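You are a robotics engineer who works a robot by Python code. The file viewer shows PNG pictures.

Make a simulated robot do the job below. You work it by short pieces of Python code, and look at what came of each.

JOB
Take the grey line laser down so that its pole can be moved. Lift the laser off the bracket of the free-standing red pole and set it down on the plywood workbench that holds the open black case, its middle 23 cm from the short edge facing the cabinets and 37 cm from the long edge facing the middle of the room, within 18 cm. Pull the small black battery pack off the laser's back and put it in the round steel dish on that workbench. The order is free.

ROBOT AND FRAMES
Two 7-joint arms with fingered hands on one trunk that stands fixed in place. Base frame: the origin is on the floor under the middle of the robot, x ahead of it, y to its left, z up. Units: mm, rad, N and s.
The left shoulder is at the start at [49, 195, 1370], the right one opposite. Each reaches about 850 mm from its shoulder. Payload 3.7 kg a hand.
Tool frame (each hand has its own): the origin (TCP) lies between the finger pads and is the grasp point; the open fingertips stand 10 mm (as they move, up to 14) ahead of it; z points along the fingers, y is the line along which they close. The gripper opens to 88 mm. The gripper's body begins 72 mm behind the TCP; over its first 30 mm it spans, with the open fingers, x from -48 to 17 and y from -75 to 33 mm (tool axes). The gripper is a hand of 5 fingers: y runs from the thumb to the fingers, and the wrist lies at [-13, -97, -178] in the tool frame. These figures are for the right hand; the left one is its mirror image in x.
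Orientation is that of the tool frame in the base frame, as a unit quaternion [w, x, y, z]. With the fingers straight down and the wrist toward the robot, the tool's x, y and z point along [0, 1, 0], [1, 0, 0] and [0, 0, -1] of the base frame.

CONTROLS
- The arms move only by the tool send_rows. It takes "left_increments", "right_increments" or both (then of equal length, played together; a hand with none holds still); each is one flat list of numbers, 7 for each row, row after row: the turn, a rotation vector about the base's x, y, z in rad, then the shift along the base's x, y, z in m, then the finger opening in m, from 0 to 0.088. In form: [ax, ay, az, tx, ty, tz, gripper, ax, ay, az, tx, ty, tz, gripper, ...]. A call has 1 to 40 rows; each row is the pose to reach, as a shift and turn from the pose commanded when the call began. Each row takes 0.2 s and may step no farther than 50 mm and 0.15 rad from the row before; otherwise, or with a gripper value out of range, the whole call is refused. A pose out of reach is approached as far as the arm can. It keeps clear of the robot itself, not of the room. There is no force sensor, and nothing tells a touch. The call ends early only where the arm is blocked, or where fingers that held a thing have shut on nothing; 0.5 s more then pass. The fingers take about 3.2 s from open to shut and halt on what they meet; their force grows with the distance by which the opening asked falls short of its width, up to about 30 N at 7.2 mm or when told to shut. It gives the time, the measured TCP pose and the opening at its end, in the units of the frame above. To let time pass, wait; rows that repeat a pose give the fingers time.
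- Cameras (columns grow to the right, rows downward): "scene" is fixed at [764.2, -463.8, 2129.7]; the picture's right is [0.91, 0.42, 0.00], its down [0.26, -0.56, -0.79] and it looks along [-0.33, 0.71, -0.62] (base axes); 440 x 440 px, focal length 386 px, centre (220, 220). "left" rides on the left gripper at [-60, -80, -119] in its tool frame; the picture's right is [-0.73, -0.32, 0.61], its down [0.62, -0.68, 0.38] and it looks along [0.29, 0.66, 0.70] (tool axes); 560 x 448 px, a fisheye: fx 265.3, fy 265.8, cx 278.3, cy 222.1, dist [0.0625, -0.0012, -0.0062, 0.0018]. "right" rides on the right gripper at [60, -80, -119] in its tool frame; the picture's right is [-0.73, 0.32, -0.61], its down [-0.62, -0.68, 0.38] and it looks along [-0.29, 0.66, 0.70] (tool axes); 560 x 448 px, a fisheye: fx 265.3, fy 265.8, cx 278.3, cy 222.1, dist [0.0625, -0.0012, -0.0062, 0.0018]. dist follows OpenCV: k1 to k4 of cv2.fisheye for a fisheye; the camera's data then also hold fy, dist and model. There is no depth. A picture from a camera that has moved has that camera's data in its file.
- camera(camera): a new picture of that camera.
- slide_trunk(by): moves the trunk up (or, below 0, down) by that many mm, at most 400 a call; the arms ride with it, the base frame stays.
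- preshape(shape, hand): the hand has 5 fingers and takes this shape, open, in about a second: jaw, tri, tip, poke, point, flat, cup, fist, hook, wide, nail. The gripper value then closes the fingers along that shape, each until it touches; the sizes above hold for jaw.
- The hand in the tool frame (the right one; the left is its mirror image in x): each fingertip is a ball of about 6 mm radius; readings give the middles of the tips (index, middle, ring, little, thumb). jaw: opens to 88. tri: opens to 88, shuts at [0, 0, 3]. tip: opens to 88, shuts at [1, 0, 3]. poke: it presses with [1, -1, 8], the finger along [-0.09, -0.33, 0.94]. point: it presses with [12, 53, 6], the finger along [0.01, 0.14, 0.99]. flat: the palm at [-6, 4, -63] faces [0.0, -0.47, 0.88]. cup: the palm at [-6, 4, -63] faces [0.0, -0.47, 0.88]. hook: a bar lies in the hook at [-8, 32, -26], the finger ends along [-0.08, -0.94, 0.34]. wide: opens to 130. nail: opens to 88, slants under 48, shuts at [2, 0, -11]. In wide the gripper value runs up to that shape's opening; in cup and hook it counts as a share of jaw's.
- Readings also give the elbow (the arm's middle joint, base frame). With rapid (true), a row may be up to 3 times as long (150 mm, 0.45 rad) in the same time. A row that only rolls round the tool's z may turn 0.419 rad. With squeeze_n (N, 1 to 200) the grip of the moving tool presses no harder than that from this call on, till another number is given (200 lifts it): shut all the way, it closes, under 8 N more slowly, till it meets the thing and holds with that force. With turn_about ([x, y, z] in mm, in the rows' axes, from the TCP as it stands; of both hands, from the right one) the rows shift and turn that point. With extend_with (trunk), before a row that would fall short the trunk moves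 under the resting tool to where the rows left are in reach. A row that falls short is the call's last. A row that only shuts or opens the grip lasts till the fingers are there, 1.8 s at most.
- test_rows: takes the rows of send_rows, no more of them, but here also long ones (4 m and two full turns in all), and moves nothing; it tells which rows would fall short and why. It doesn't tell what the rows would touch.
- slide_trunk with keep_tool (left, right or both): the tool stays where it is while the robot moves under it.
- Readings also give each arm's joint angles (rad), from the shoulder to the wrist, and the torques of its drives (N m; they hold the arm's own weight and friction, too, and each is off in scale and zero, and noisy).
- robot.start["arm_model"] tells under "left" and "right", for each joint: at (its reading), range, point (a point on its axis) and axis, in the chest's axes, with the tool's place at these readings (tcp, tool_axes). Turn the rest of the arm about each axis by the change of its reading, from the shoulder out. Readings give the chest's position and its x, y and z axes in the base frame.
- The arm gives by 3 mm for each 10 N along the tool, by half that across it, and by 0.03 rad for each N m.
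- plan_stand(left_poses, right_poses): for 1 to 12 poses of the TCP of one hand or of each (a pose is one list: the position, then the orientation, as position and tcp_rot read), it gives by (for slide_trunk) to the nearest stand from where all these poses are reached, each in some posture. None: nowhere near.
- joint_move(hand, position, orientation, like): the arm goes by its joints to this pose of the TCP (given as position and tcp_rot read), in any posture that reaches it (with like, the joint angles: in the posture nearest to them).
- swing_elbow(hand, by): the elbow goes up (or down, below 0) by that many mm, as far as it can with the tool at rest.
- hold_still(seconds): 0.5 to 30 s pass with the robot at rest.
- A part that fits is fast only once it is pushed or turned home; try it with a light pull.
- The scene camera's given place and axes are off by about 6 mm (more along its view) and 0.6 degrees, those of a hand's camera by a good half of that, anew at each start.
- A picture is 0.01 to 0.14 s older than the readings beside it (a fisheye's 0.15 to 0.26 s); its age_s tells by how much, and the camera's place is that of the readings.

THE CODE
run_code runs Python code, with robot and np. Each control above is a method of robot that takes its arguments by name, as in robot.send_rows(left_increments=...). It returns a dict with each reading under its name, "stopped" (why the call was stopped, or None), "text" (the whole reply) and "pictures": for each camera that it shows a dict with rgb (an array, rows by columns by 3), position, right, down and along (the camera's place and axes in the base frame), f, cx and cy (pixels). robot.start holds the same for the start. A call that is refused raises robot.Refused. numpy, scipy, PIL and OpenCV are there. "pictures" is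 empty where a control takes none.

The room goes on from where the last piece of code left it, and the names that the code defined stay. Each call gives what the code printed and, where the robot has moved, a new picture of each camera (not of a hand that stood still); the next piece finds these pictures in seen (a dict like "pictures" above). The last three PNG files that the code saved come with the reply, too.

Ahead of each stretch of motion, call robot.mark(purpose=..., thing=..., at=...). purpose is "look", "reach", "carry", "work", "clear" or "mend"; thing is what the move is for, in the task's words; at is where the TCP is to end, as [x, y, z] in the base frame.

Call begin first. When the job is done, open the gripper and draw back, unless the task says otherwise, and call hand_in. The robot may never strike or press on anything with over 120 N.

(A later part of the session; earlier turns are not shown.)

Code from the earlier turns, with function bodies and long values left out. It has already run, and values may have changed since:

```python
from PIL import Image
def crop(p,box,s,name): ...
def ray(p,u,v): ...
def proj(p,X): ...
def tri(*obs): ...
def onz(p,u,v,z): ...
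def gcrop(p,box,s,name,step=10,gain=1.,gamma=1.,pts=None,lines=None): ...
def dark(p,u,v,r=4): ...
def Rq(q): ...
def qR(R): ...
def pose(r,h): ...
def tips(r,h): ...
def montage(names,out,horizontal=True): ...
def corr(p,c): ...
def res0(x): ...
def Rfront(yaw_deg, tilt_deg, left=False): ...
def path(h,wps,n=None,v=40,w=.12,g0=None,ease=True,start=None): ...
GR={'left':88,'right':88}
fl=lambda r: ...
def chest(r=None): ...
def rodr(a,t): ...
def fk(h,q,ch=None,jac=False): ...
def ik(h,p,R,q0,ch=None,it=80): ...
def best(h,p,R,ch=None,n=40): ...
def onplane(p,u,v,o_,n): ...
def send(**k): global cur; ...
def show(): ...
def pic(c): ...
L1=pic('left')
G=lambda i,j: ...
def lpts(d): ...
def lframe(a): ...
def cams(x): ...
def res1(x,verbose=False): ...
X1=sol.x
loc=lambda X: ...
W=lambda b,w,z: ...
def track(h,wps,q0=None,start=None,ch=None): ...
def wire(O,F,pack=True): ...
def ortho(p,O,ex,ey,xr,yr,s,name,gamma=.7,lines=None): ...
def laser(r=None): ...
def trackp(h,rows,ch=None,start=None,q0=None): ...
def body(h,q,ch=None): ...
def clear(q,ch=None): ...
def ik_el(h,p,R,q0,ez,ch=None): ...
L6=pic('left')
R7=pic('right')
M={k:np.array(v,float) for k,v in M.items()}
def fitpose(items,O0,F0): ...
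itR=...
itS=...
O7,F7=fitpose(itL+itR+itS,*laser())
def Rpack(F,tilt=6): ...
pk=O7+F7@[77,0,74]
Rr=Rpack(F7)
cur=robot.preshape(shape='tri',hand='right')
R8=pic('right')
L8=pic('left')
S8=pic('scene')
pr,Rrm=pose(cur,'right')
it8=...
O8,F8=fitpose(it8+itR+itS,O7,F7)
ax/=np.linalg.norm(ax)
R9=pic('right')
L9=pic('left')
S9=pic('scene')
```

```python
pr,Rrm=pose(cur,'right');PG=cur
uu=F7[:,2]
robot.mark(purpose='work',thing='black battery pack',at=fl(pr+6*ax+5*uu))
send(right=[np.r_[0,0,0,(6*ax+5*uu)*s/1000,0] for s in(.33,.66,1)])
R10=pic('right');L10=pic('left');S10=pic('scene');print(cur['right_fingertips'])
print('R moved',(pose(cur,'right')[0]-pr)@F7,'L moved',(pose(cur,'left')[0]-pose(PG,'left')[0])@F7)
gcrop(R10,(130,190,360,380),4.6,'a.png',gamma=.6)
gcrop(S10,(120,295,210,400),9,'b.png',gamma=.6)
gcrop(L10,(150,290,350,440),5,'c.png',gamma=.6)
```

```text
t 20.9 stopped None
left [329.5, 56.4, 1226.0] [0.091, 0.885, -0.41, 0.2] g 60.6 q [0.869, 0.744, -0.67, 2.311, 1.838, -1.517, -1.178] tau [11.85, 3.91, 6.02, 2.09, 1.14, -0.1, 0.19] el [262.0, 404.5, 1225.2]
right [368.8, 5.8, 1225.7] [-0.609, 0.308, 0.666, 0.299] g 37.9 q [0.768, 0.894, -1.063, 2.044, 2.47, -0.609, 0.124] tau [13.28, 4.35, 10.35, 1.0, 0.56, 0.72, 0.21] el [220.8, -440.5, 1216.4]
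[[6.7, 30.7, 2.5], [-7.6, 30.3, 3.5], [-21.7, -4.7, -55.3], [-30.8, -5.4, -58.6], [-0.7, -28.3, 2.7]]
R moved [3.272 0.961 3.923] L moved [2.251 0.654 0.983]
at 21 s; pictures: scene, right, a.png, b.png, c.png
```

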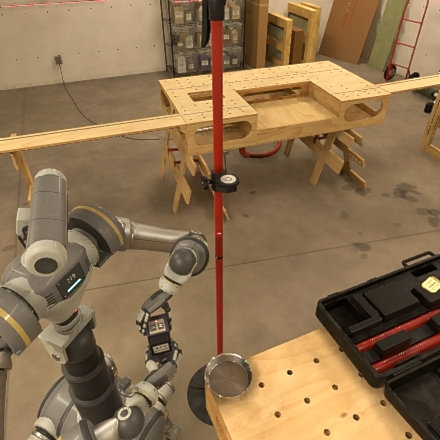

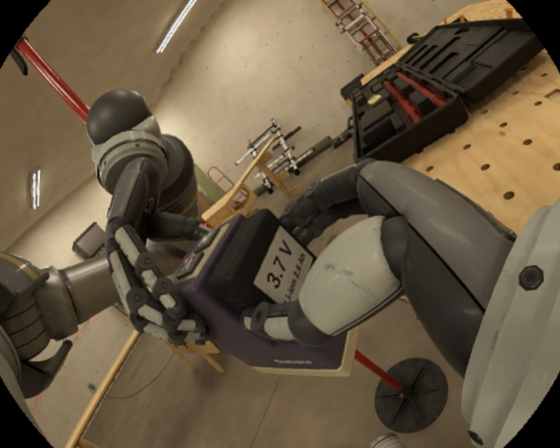

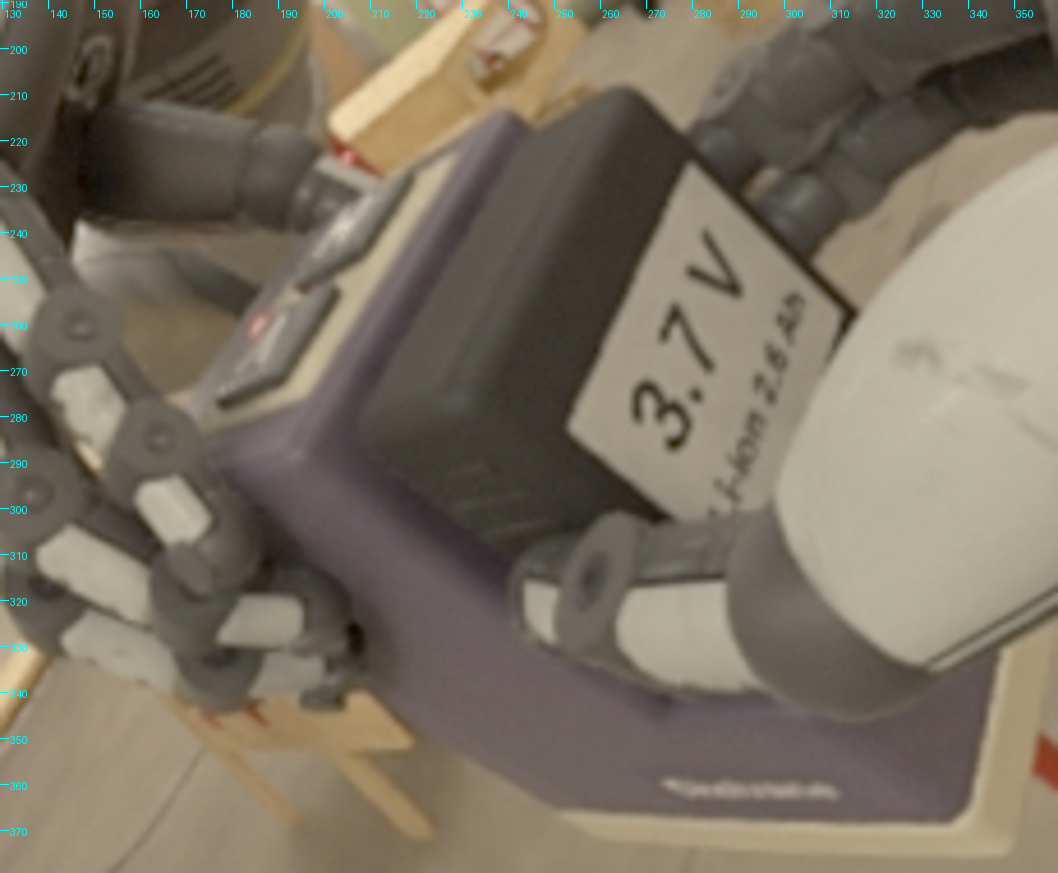

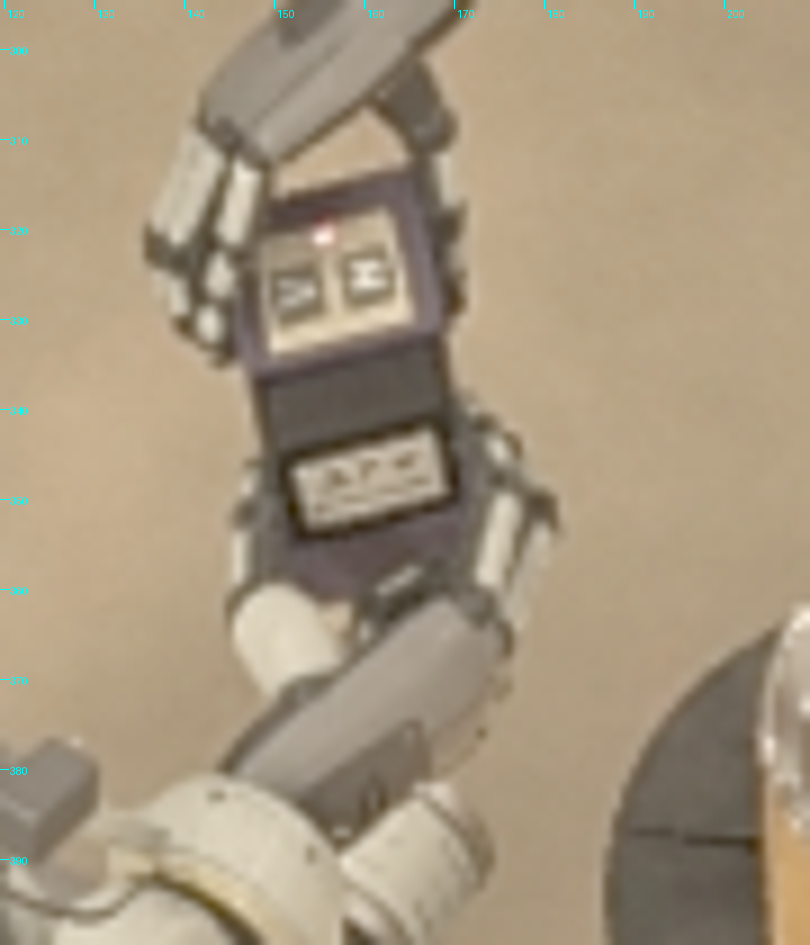

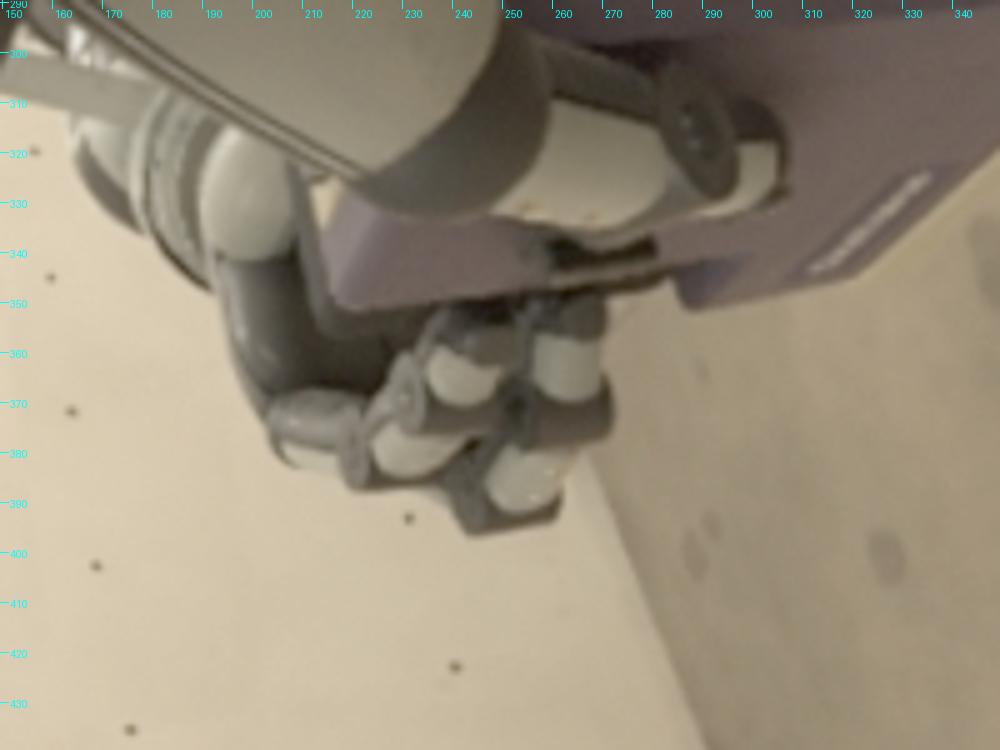

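```python
def force(h,r,r0):
    _,_,_,J=fk(h,r[h+'_joint angles'],chest(r),True);Jv=J[:3]*.3;dt=np.array(r[h+'_joint torques'])-np.array(r0[h+'_joint torques'])
    wgt=np.array([1,1,1,1.5,4,4,4.]);return -np.linalg.lstsq(Jv.T*wgt[:,None],dt*wgt,rcond=None)[0]
print('on left',force('left',cur,PG)@F7,'on right',force('right',cur,PG)@F7)
def stretch(p,box,s,name,lo,hi):
    a=np.clip((p['rgb'].astype(float)-lo)/(hi-lo),0,1)*255
    im=Image.fromarray(a.astype(np.uint8)).crop(box);im.resize((im.width*s,im.height*s),Image.BICUBIC).save(name)
stretch(R9,(185,200,315,355),4,'t1.bmp',0,80);stretch(R10,(185,200,315,355),4,'t2.bmp',0,80);montage(['t1.bmp','t2.bmp'],'a.png')
stretch(R7,(140,258,240,360),9,'b.png',0,80)
stretch(L1,(248,245,335,305),11,'c.png',10,90)
```

```text
on left [5.801 0.45  1.97 ] on right [-5.411 -0.363 -2.939]
at 21 s; pictures: a.png, b.png, c.png
```

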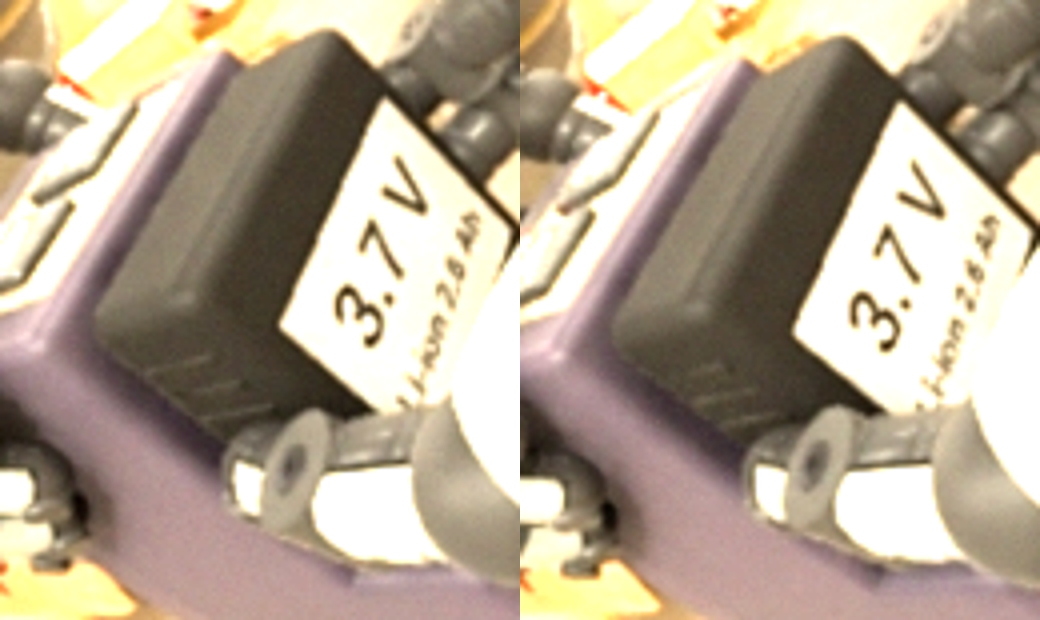

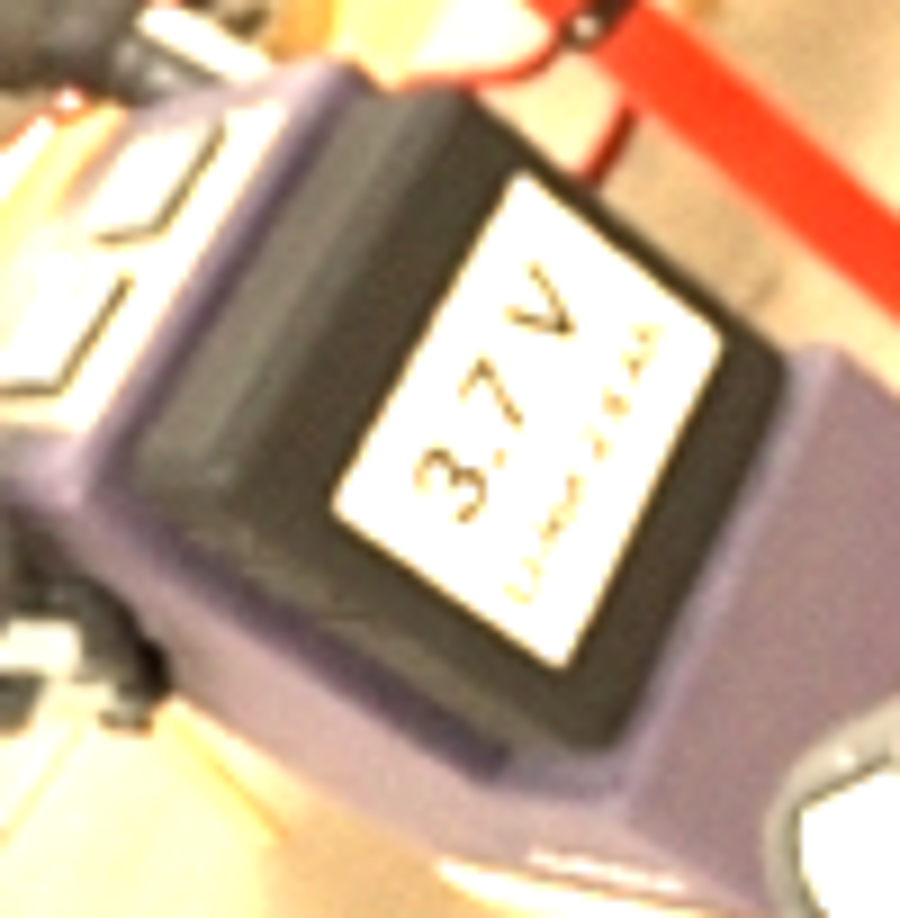

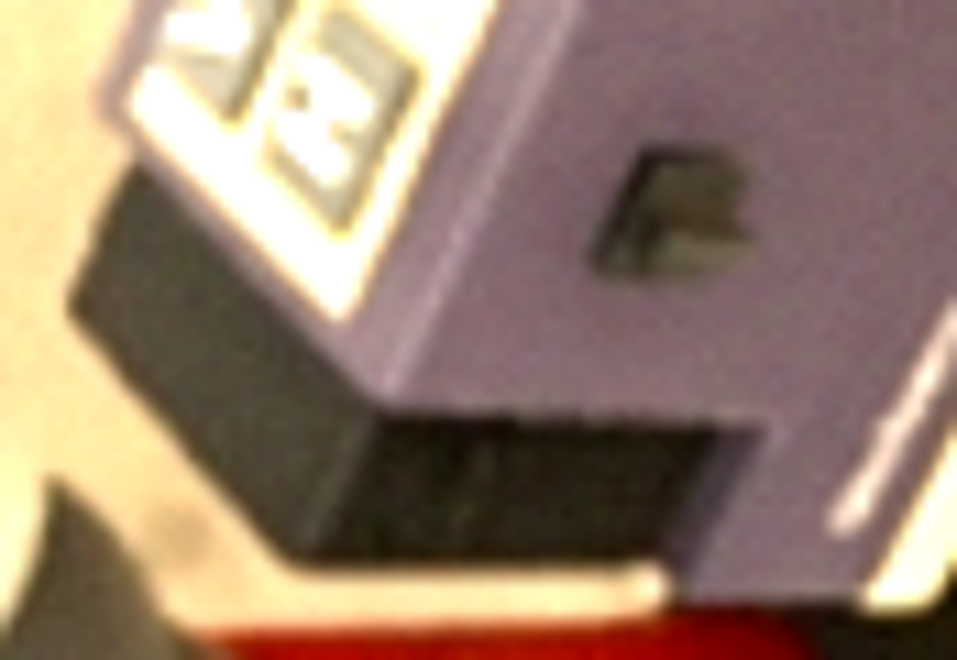

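```python
robot.mark(purpose='work',thing='black battery pack',at=fl(pr+16*ax+5*uu))
send(right=[np.r_[0,0,0,(10*ax)*s/1000,0] for s in(.33,.66,1)])
R11=pic('right');L11=pic('left');S11=pic('scene');print(cur['right_fingertips'])
print('R moved',(pose(cur,'right')[0]-pr)@F7,'L moved',(pose(cur,'left')[0]-pose(PG,'left')[0])@F7)
print('on left',force('left',cur,PG)@F7,'on right',force('right',cur,PG)@F7)
gcrop(R11,(130,190,360,380),4.6,'a.png',gamma=.6)
gcrop(S11,(120,295,210,400),9,'b.png',gamma=.6)
gcrop(L11,(150,290,350,440),5,'c.png',gamma=.6)
```

```text
t 21.8 stopped None
left [331.3, 54.9, 1225.3] [0.092, 0.886, -0.409, 0.2] g 60.9 q [0.871, 0.738, -0.674, 2.306, 1.831, -1.513, -1.178] tau [12.02, 4.9, 5.65, 2.79, 1.9, -1.65, 0.42] el [264.6, 405.6, 1220.9]
right [372.7, 2.5, 1224.7] [-0.61, 0.307, 0.666, 0.3] g 37.3 q [0.759, 0.897, -1.049, 2.032, 2.48, -0.63, 0.113] tau [13.47, 7.18, 11.68, -3.04, 0.55, 1.04, 0.23] el [213.0, -437.0, 1216.4]
[[6.7, 30.7, 2.5], [-7.6, 30.3, 3.5], [-21.1, -3.4, -54.6], [-30.8, -5.4, -58.6], [-0.7, -28.3, 2.7]]
R moved [8.315 0.012 3.05 ] L moved [4.567 0.207 0.341]
on left [14.882  1.933  1.489] on right [-15.646  -2.843  -2.211]
at 22 s; pictures: scene, right, a.png, b.png, c.png
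```

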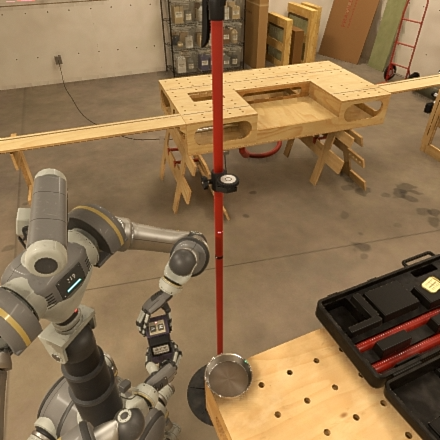

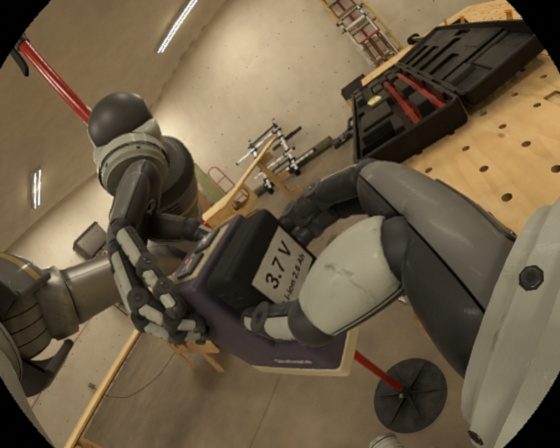

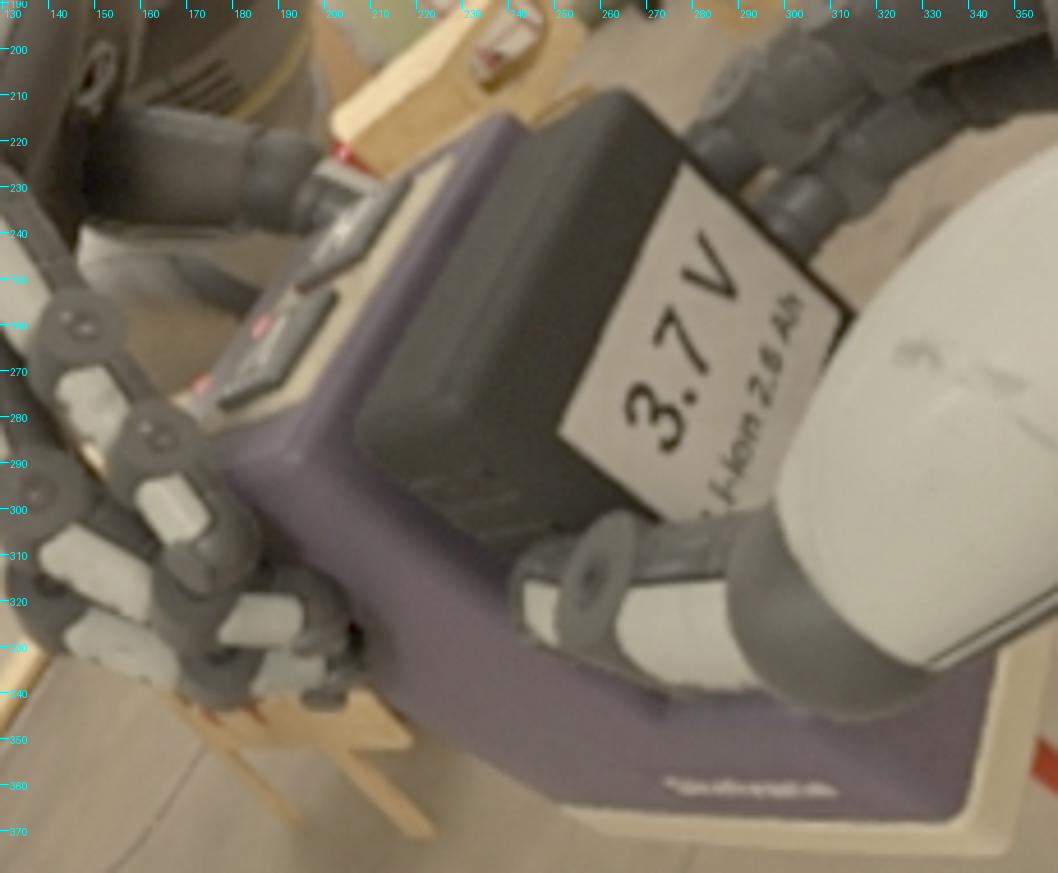

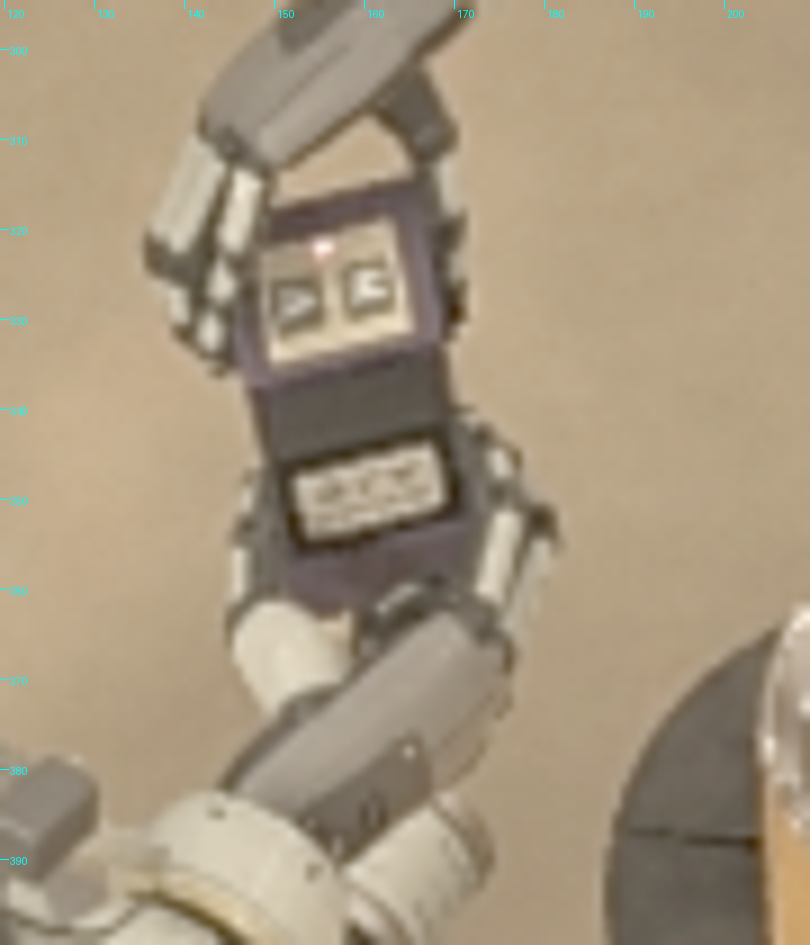

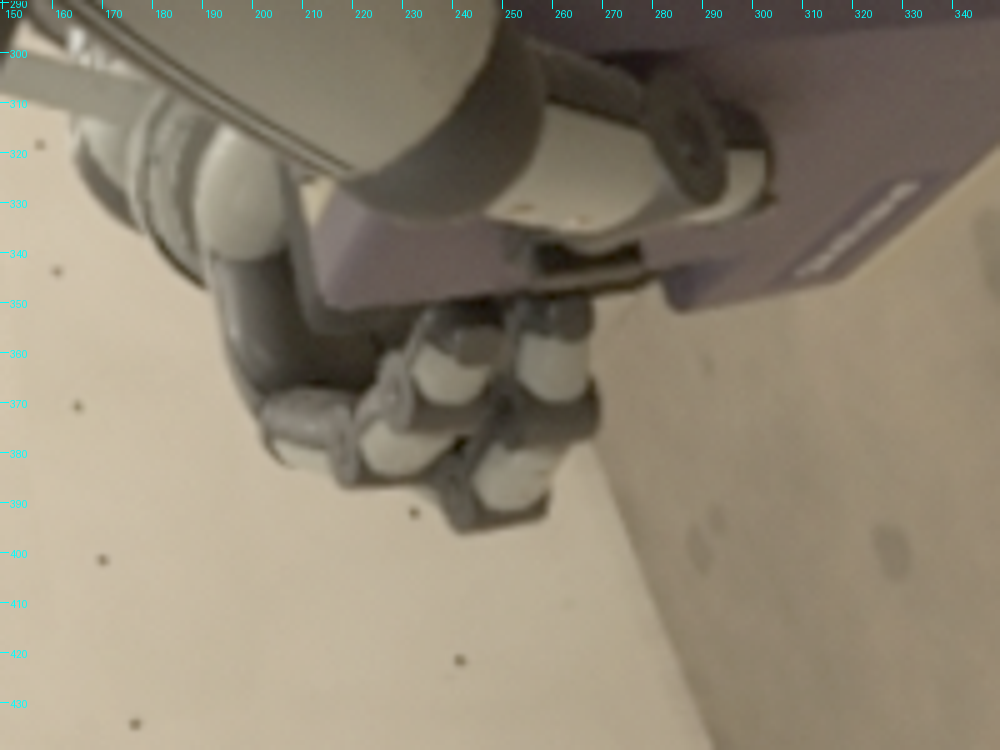

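```python
robot.mark(purpose='work',thing='black battery pack',at=fl(pr+1*ax+16*uu))
send(right=[np.r_[0,0,0,(a*ax+b*uu)/1000,0] for a,b in[(-7,1),(-13,3),(-15,7),(-15,11)]])
def chk():
    global Rn,Ln,Sn
    Rn=pic('right');Ln=pic('left');Sn=pic('scene');print(cur['right_fingertips'],cur['left_fingertips'])
    print('R moved',(pose(cur,'right')[0]-pr)@F7,'L moved',(pose(cur,'left')[0]-pose(PG,'left')[0])@F7)
    print('on left',force('left',cur,PG)@F7,'on right',force('right',cur,PG)@F7)
    gcrop(Rn,(130,190,380,400),4.2,'a.png',gamma=.6)
    gcrop(Sn,(120,290,210,395),9,'b.png',gamma=.6)
    gcrop(Ln,(150,200,410,440),4,'c.png',gamma=.6)
chk()
```

```text
t 23.0 stopped None
left [328.0, 58.8, 1224.1] [0.09, 0.886, -0.411, 0.197] g 58.7 q [0.867, 0.749, -0.67, 2.314, 1.84, -1.52, -1.18] tau [13.05, 1.93, 6.2, 0.8, 0.56, 0.88, 0.02] el [259.9, 407.9, 1220.4]
right [368.3, 8.1, 1236.8] [-0.609, 0.309, 0.665, 0.301] g 37.3 q [0.792, 0.901, -1.061, 2.065, 2.457, -0.595, 0.169] tau [11.91, 2.76, 8.16, 2.28, 0.41, 0.16, -0.1] el [224.2, -438.6, 1220.0]
[[6.7, 30.7, 2.5], [-8.4, 29.0, 3.0], [-21.1, -3.4, -54.6], [-30.8, -5.4, -58.6], [0.2, -28.0, 2.8]] [[-5.3, 35.3, 3.6], [9.2, 36.0, 3.2], [22.5, 35.9, 0.2], [36.0, 38.3, -10.1], [-2.2, -32.2, 3.5]]
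R moved [ 0.837 -0.357 14.927] L moved [-0.502  0.367 -1.007]
on left [-0.564  0.341  1.337] on right [ 0.029 -0.289 -0.441]
at 23 s; pictures: scene, right, left, a.png, b.png, c.png
```

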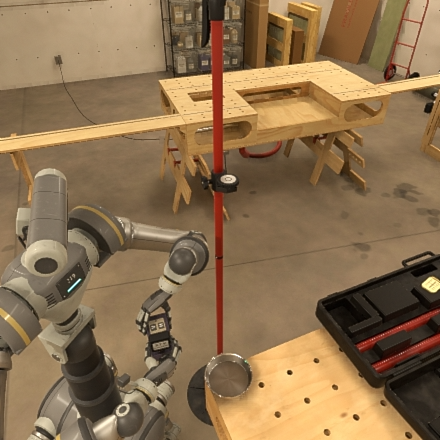

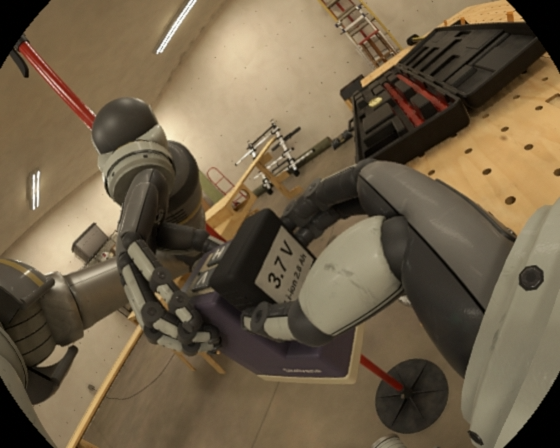

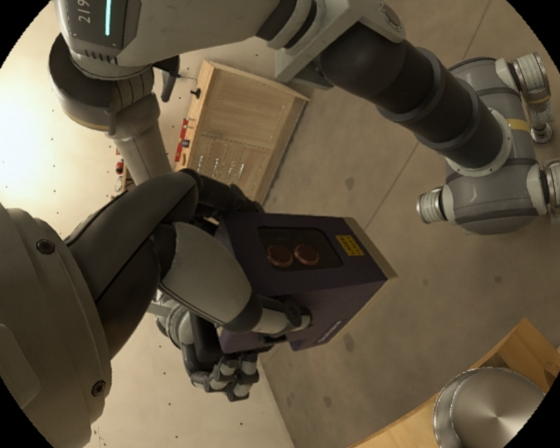

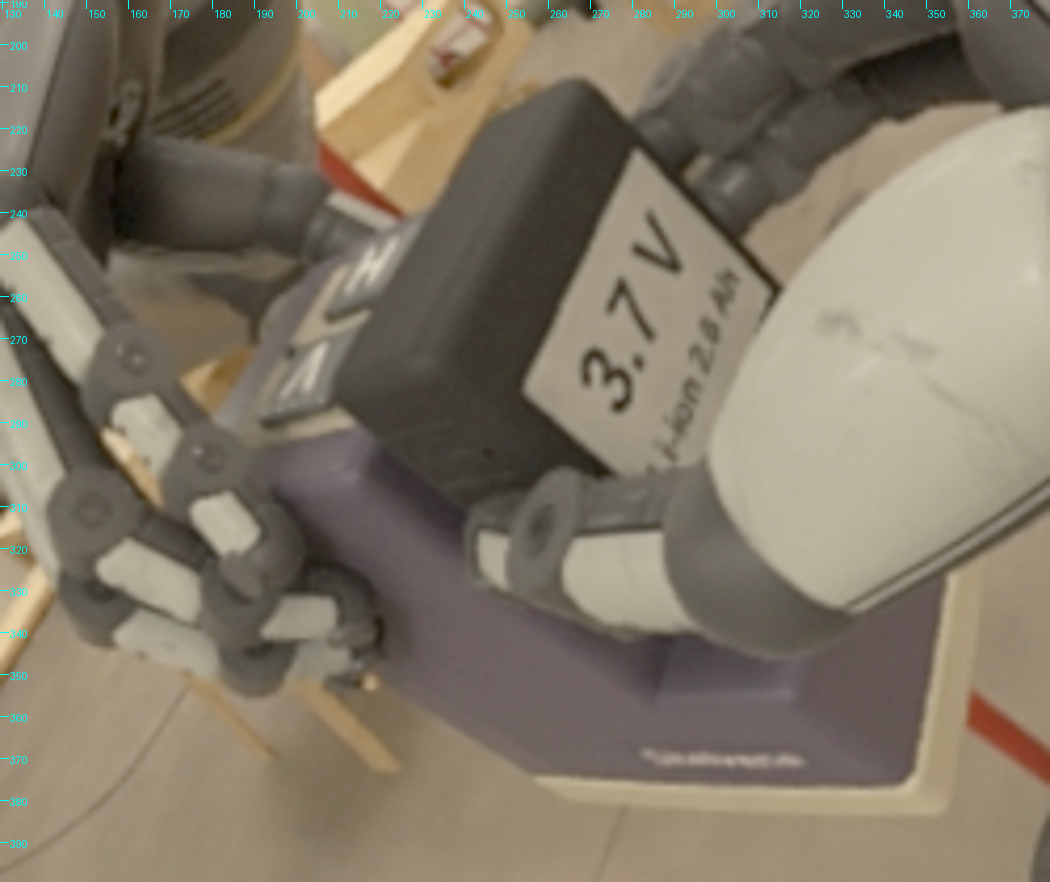

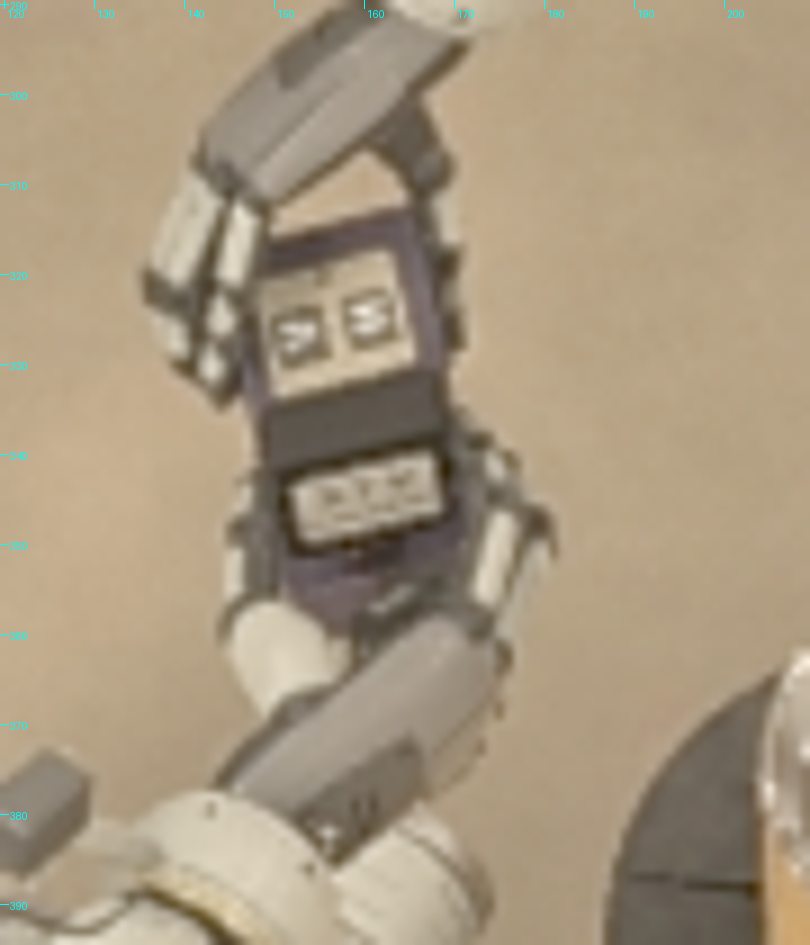

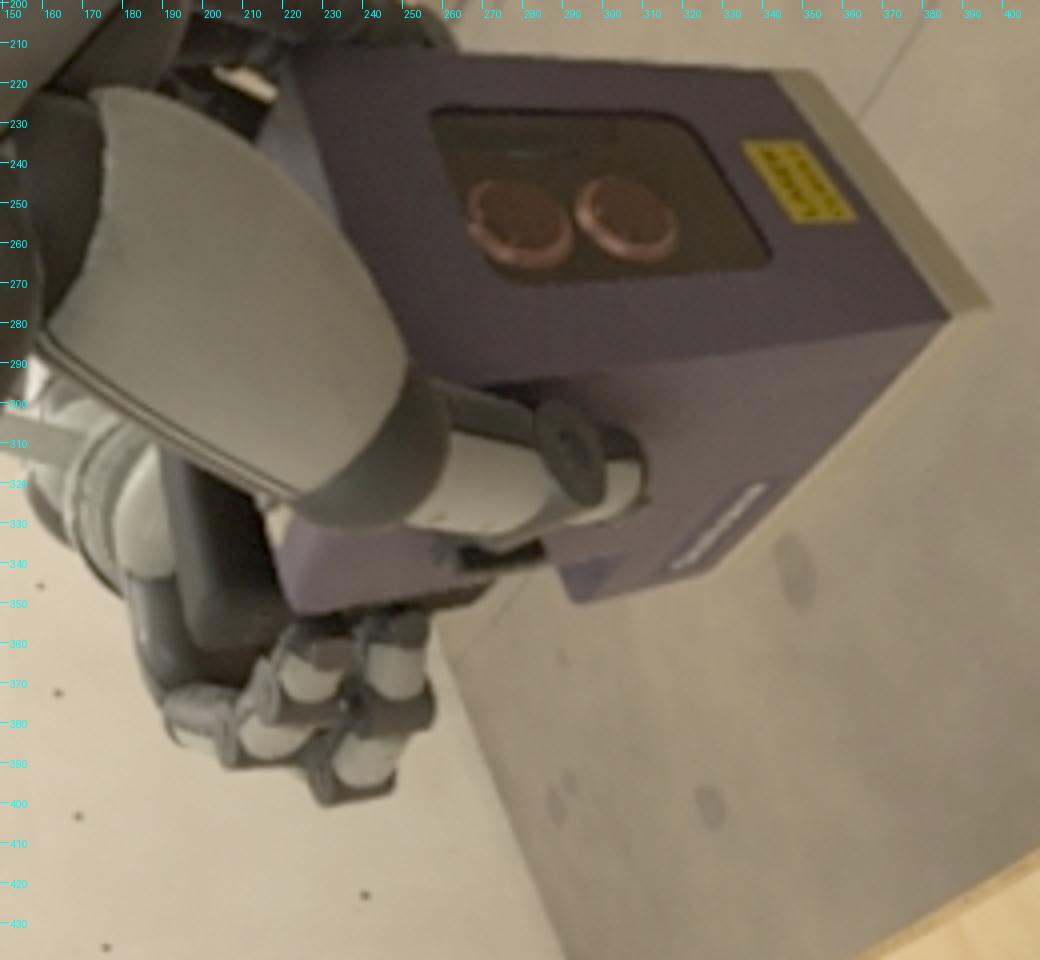

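```python
robot.mark(purpose='work',thing='black battery pack',at=fl(pr+3*ax+36*uu))
send(right=[np.r_[0,0,0,(a*ax+b*uu)/1000,0] for a,b in[(.5,7),(1,15),(1.5,20)]])
chk()
```

```text
t 23.9 stopped None
left [328.0, 58.6, 1224.6] [0.09, 0.885, -0.411, 0.197] g 60.5 q [0.871, 0.747, -0.67, 2.313, 1.841, -1.522, -1.178] tau [12.56, 2.14, 6.74, 0.9, 0.5, 0.97, 0.02] el [261.0, 407.4, 1224.7]
right [368.4, 6.9, 1257.4] [-0.609, 0.309, 0.665, 0.301] g 37.0 q [0.853, 0.922, -1.079, 2.093, 2.48, -0.579, 0.206] tau [12.03, 3.12, 8.11, 2.16, 0.36, 0.09, 0.1] el [224.0, -444.0, 1233.4]
[[7.8, 29.6, 2.7], [-8.2, 29.7, 3.2], [-21.9, -2.3, -54.8], [-30.8, -5.4, -58.6], [-1.3, -28.5, 3.2]] [[-5.3, 35.3, 3.6], [9.2, 36.0, 3.2], [22.5, 35.9, 0.2], [36.0, 38.3, -10.1], [-2.2, -32.2, 3.5]]
R moved [ 1.222 -0.18  35.558] L moved [-0.361  0.48  -0.5  ]
on left [-0.876  0.426  1.207] on right [-0.765 -1.025 -0.404]
at 24 s; pictures: scene, right, a.png, b.png, c.png
```

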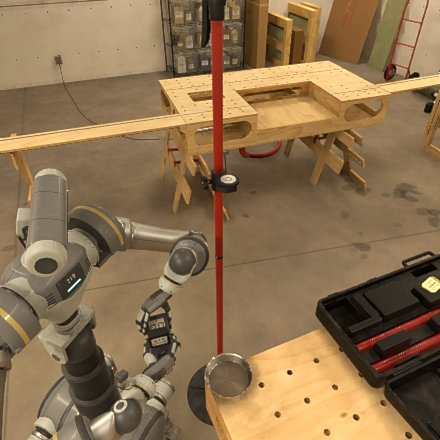

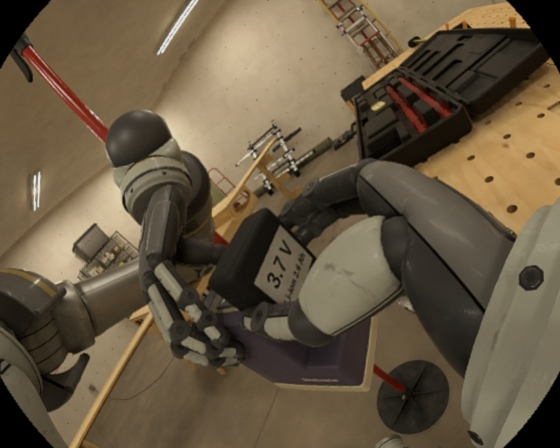

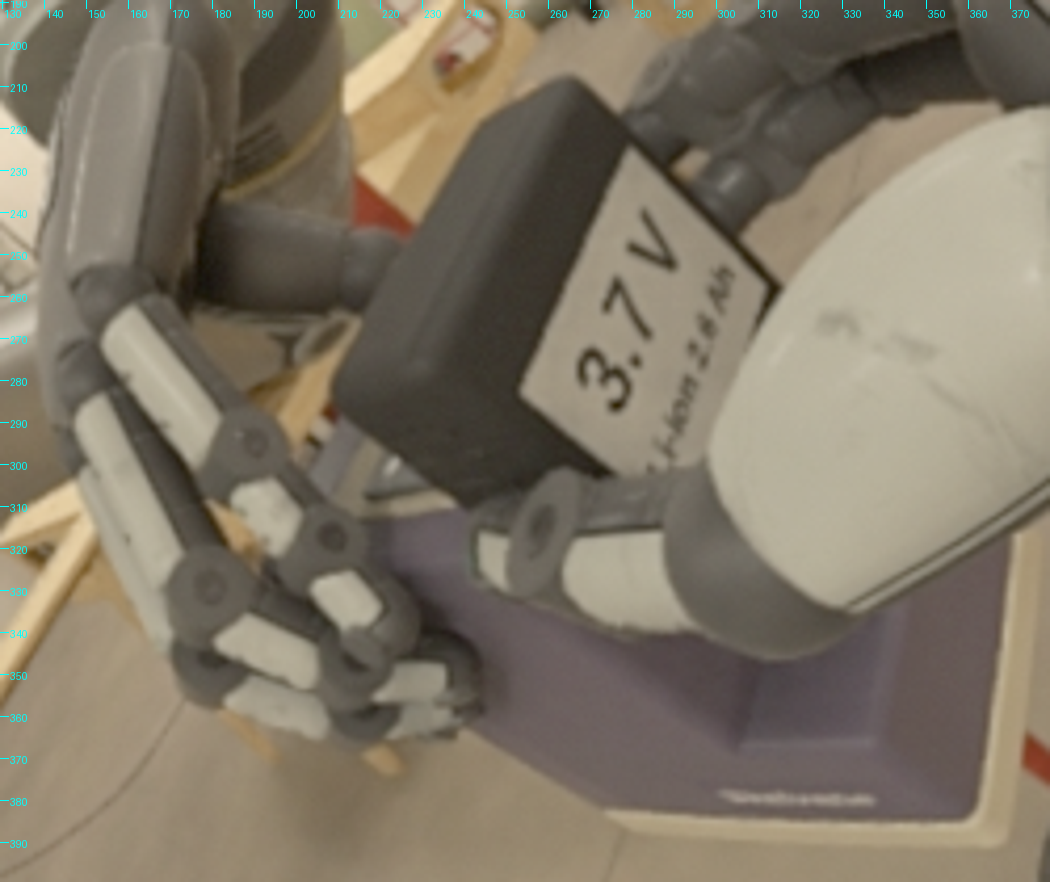

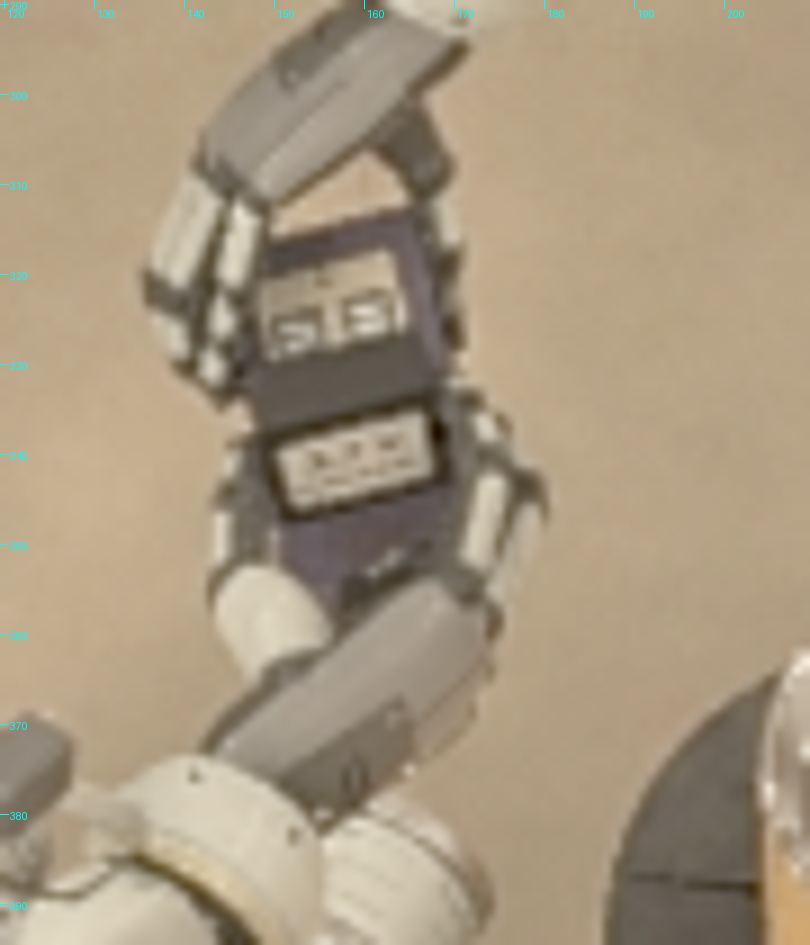

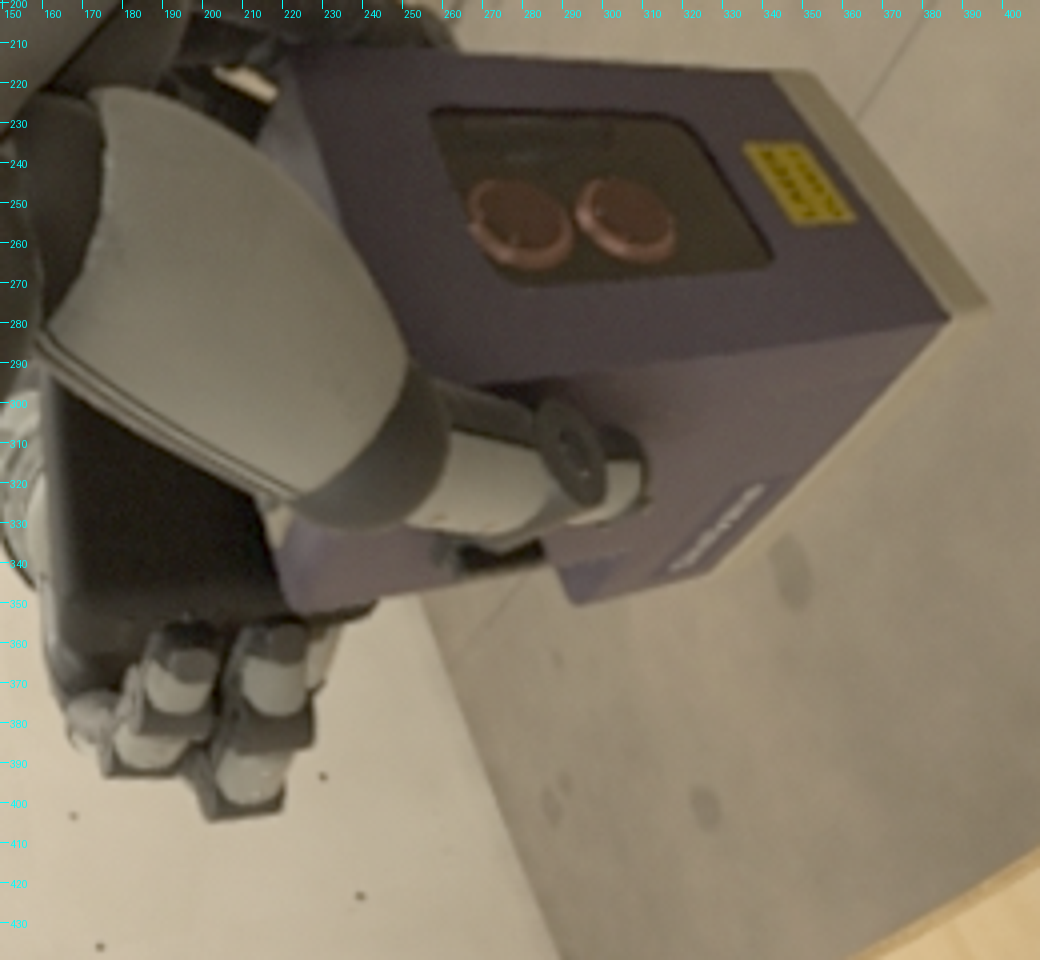

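```python
R12,L12,S12=Rn,Ln,Sn
BF=lframe(X1[21]);G=lambda i,j:X1[18:21]+X1[22]*(i*BF[:,0]+j*BF[:,1])
allh=np.array([G(i,j) for i in range(3) for j in range(5)])
gcrop(L6,(270,60,520,260),4.2,'a.png',pts=allh)
gcrop(R12,(380,70,560,240),5.5,'b.png',pts=allh)
gcrop(L12,(410,305,560,448),6,'c.png',gamma=.7)
```

```text
at 24 s; pictures: a.png, b.png, c.png
```

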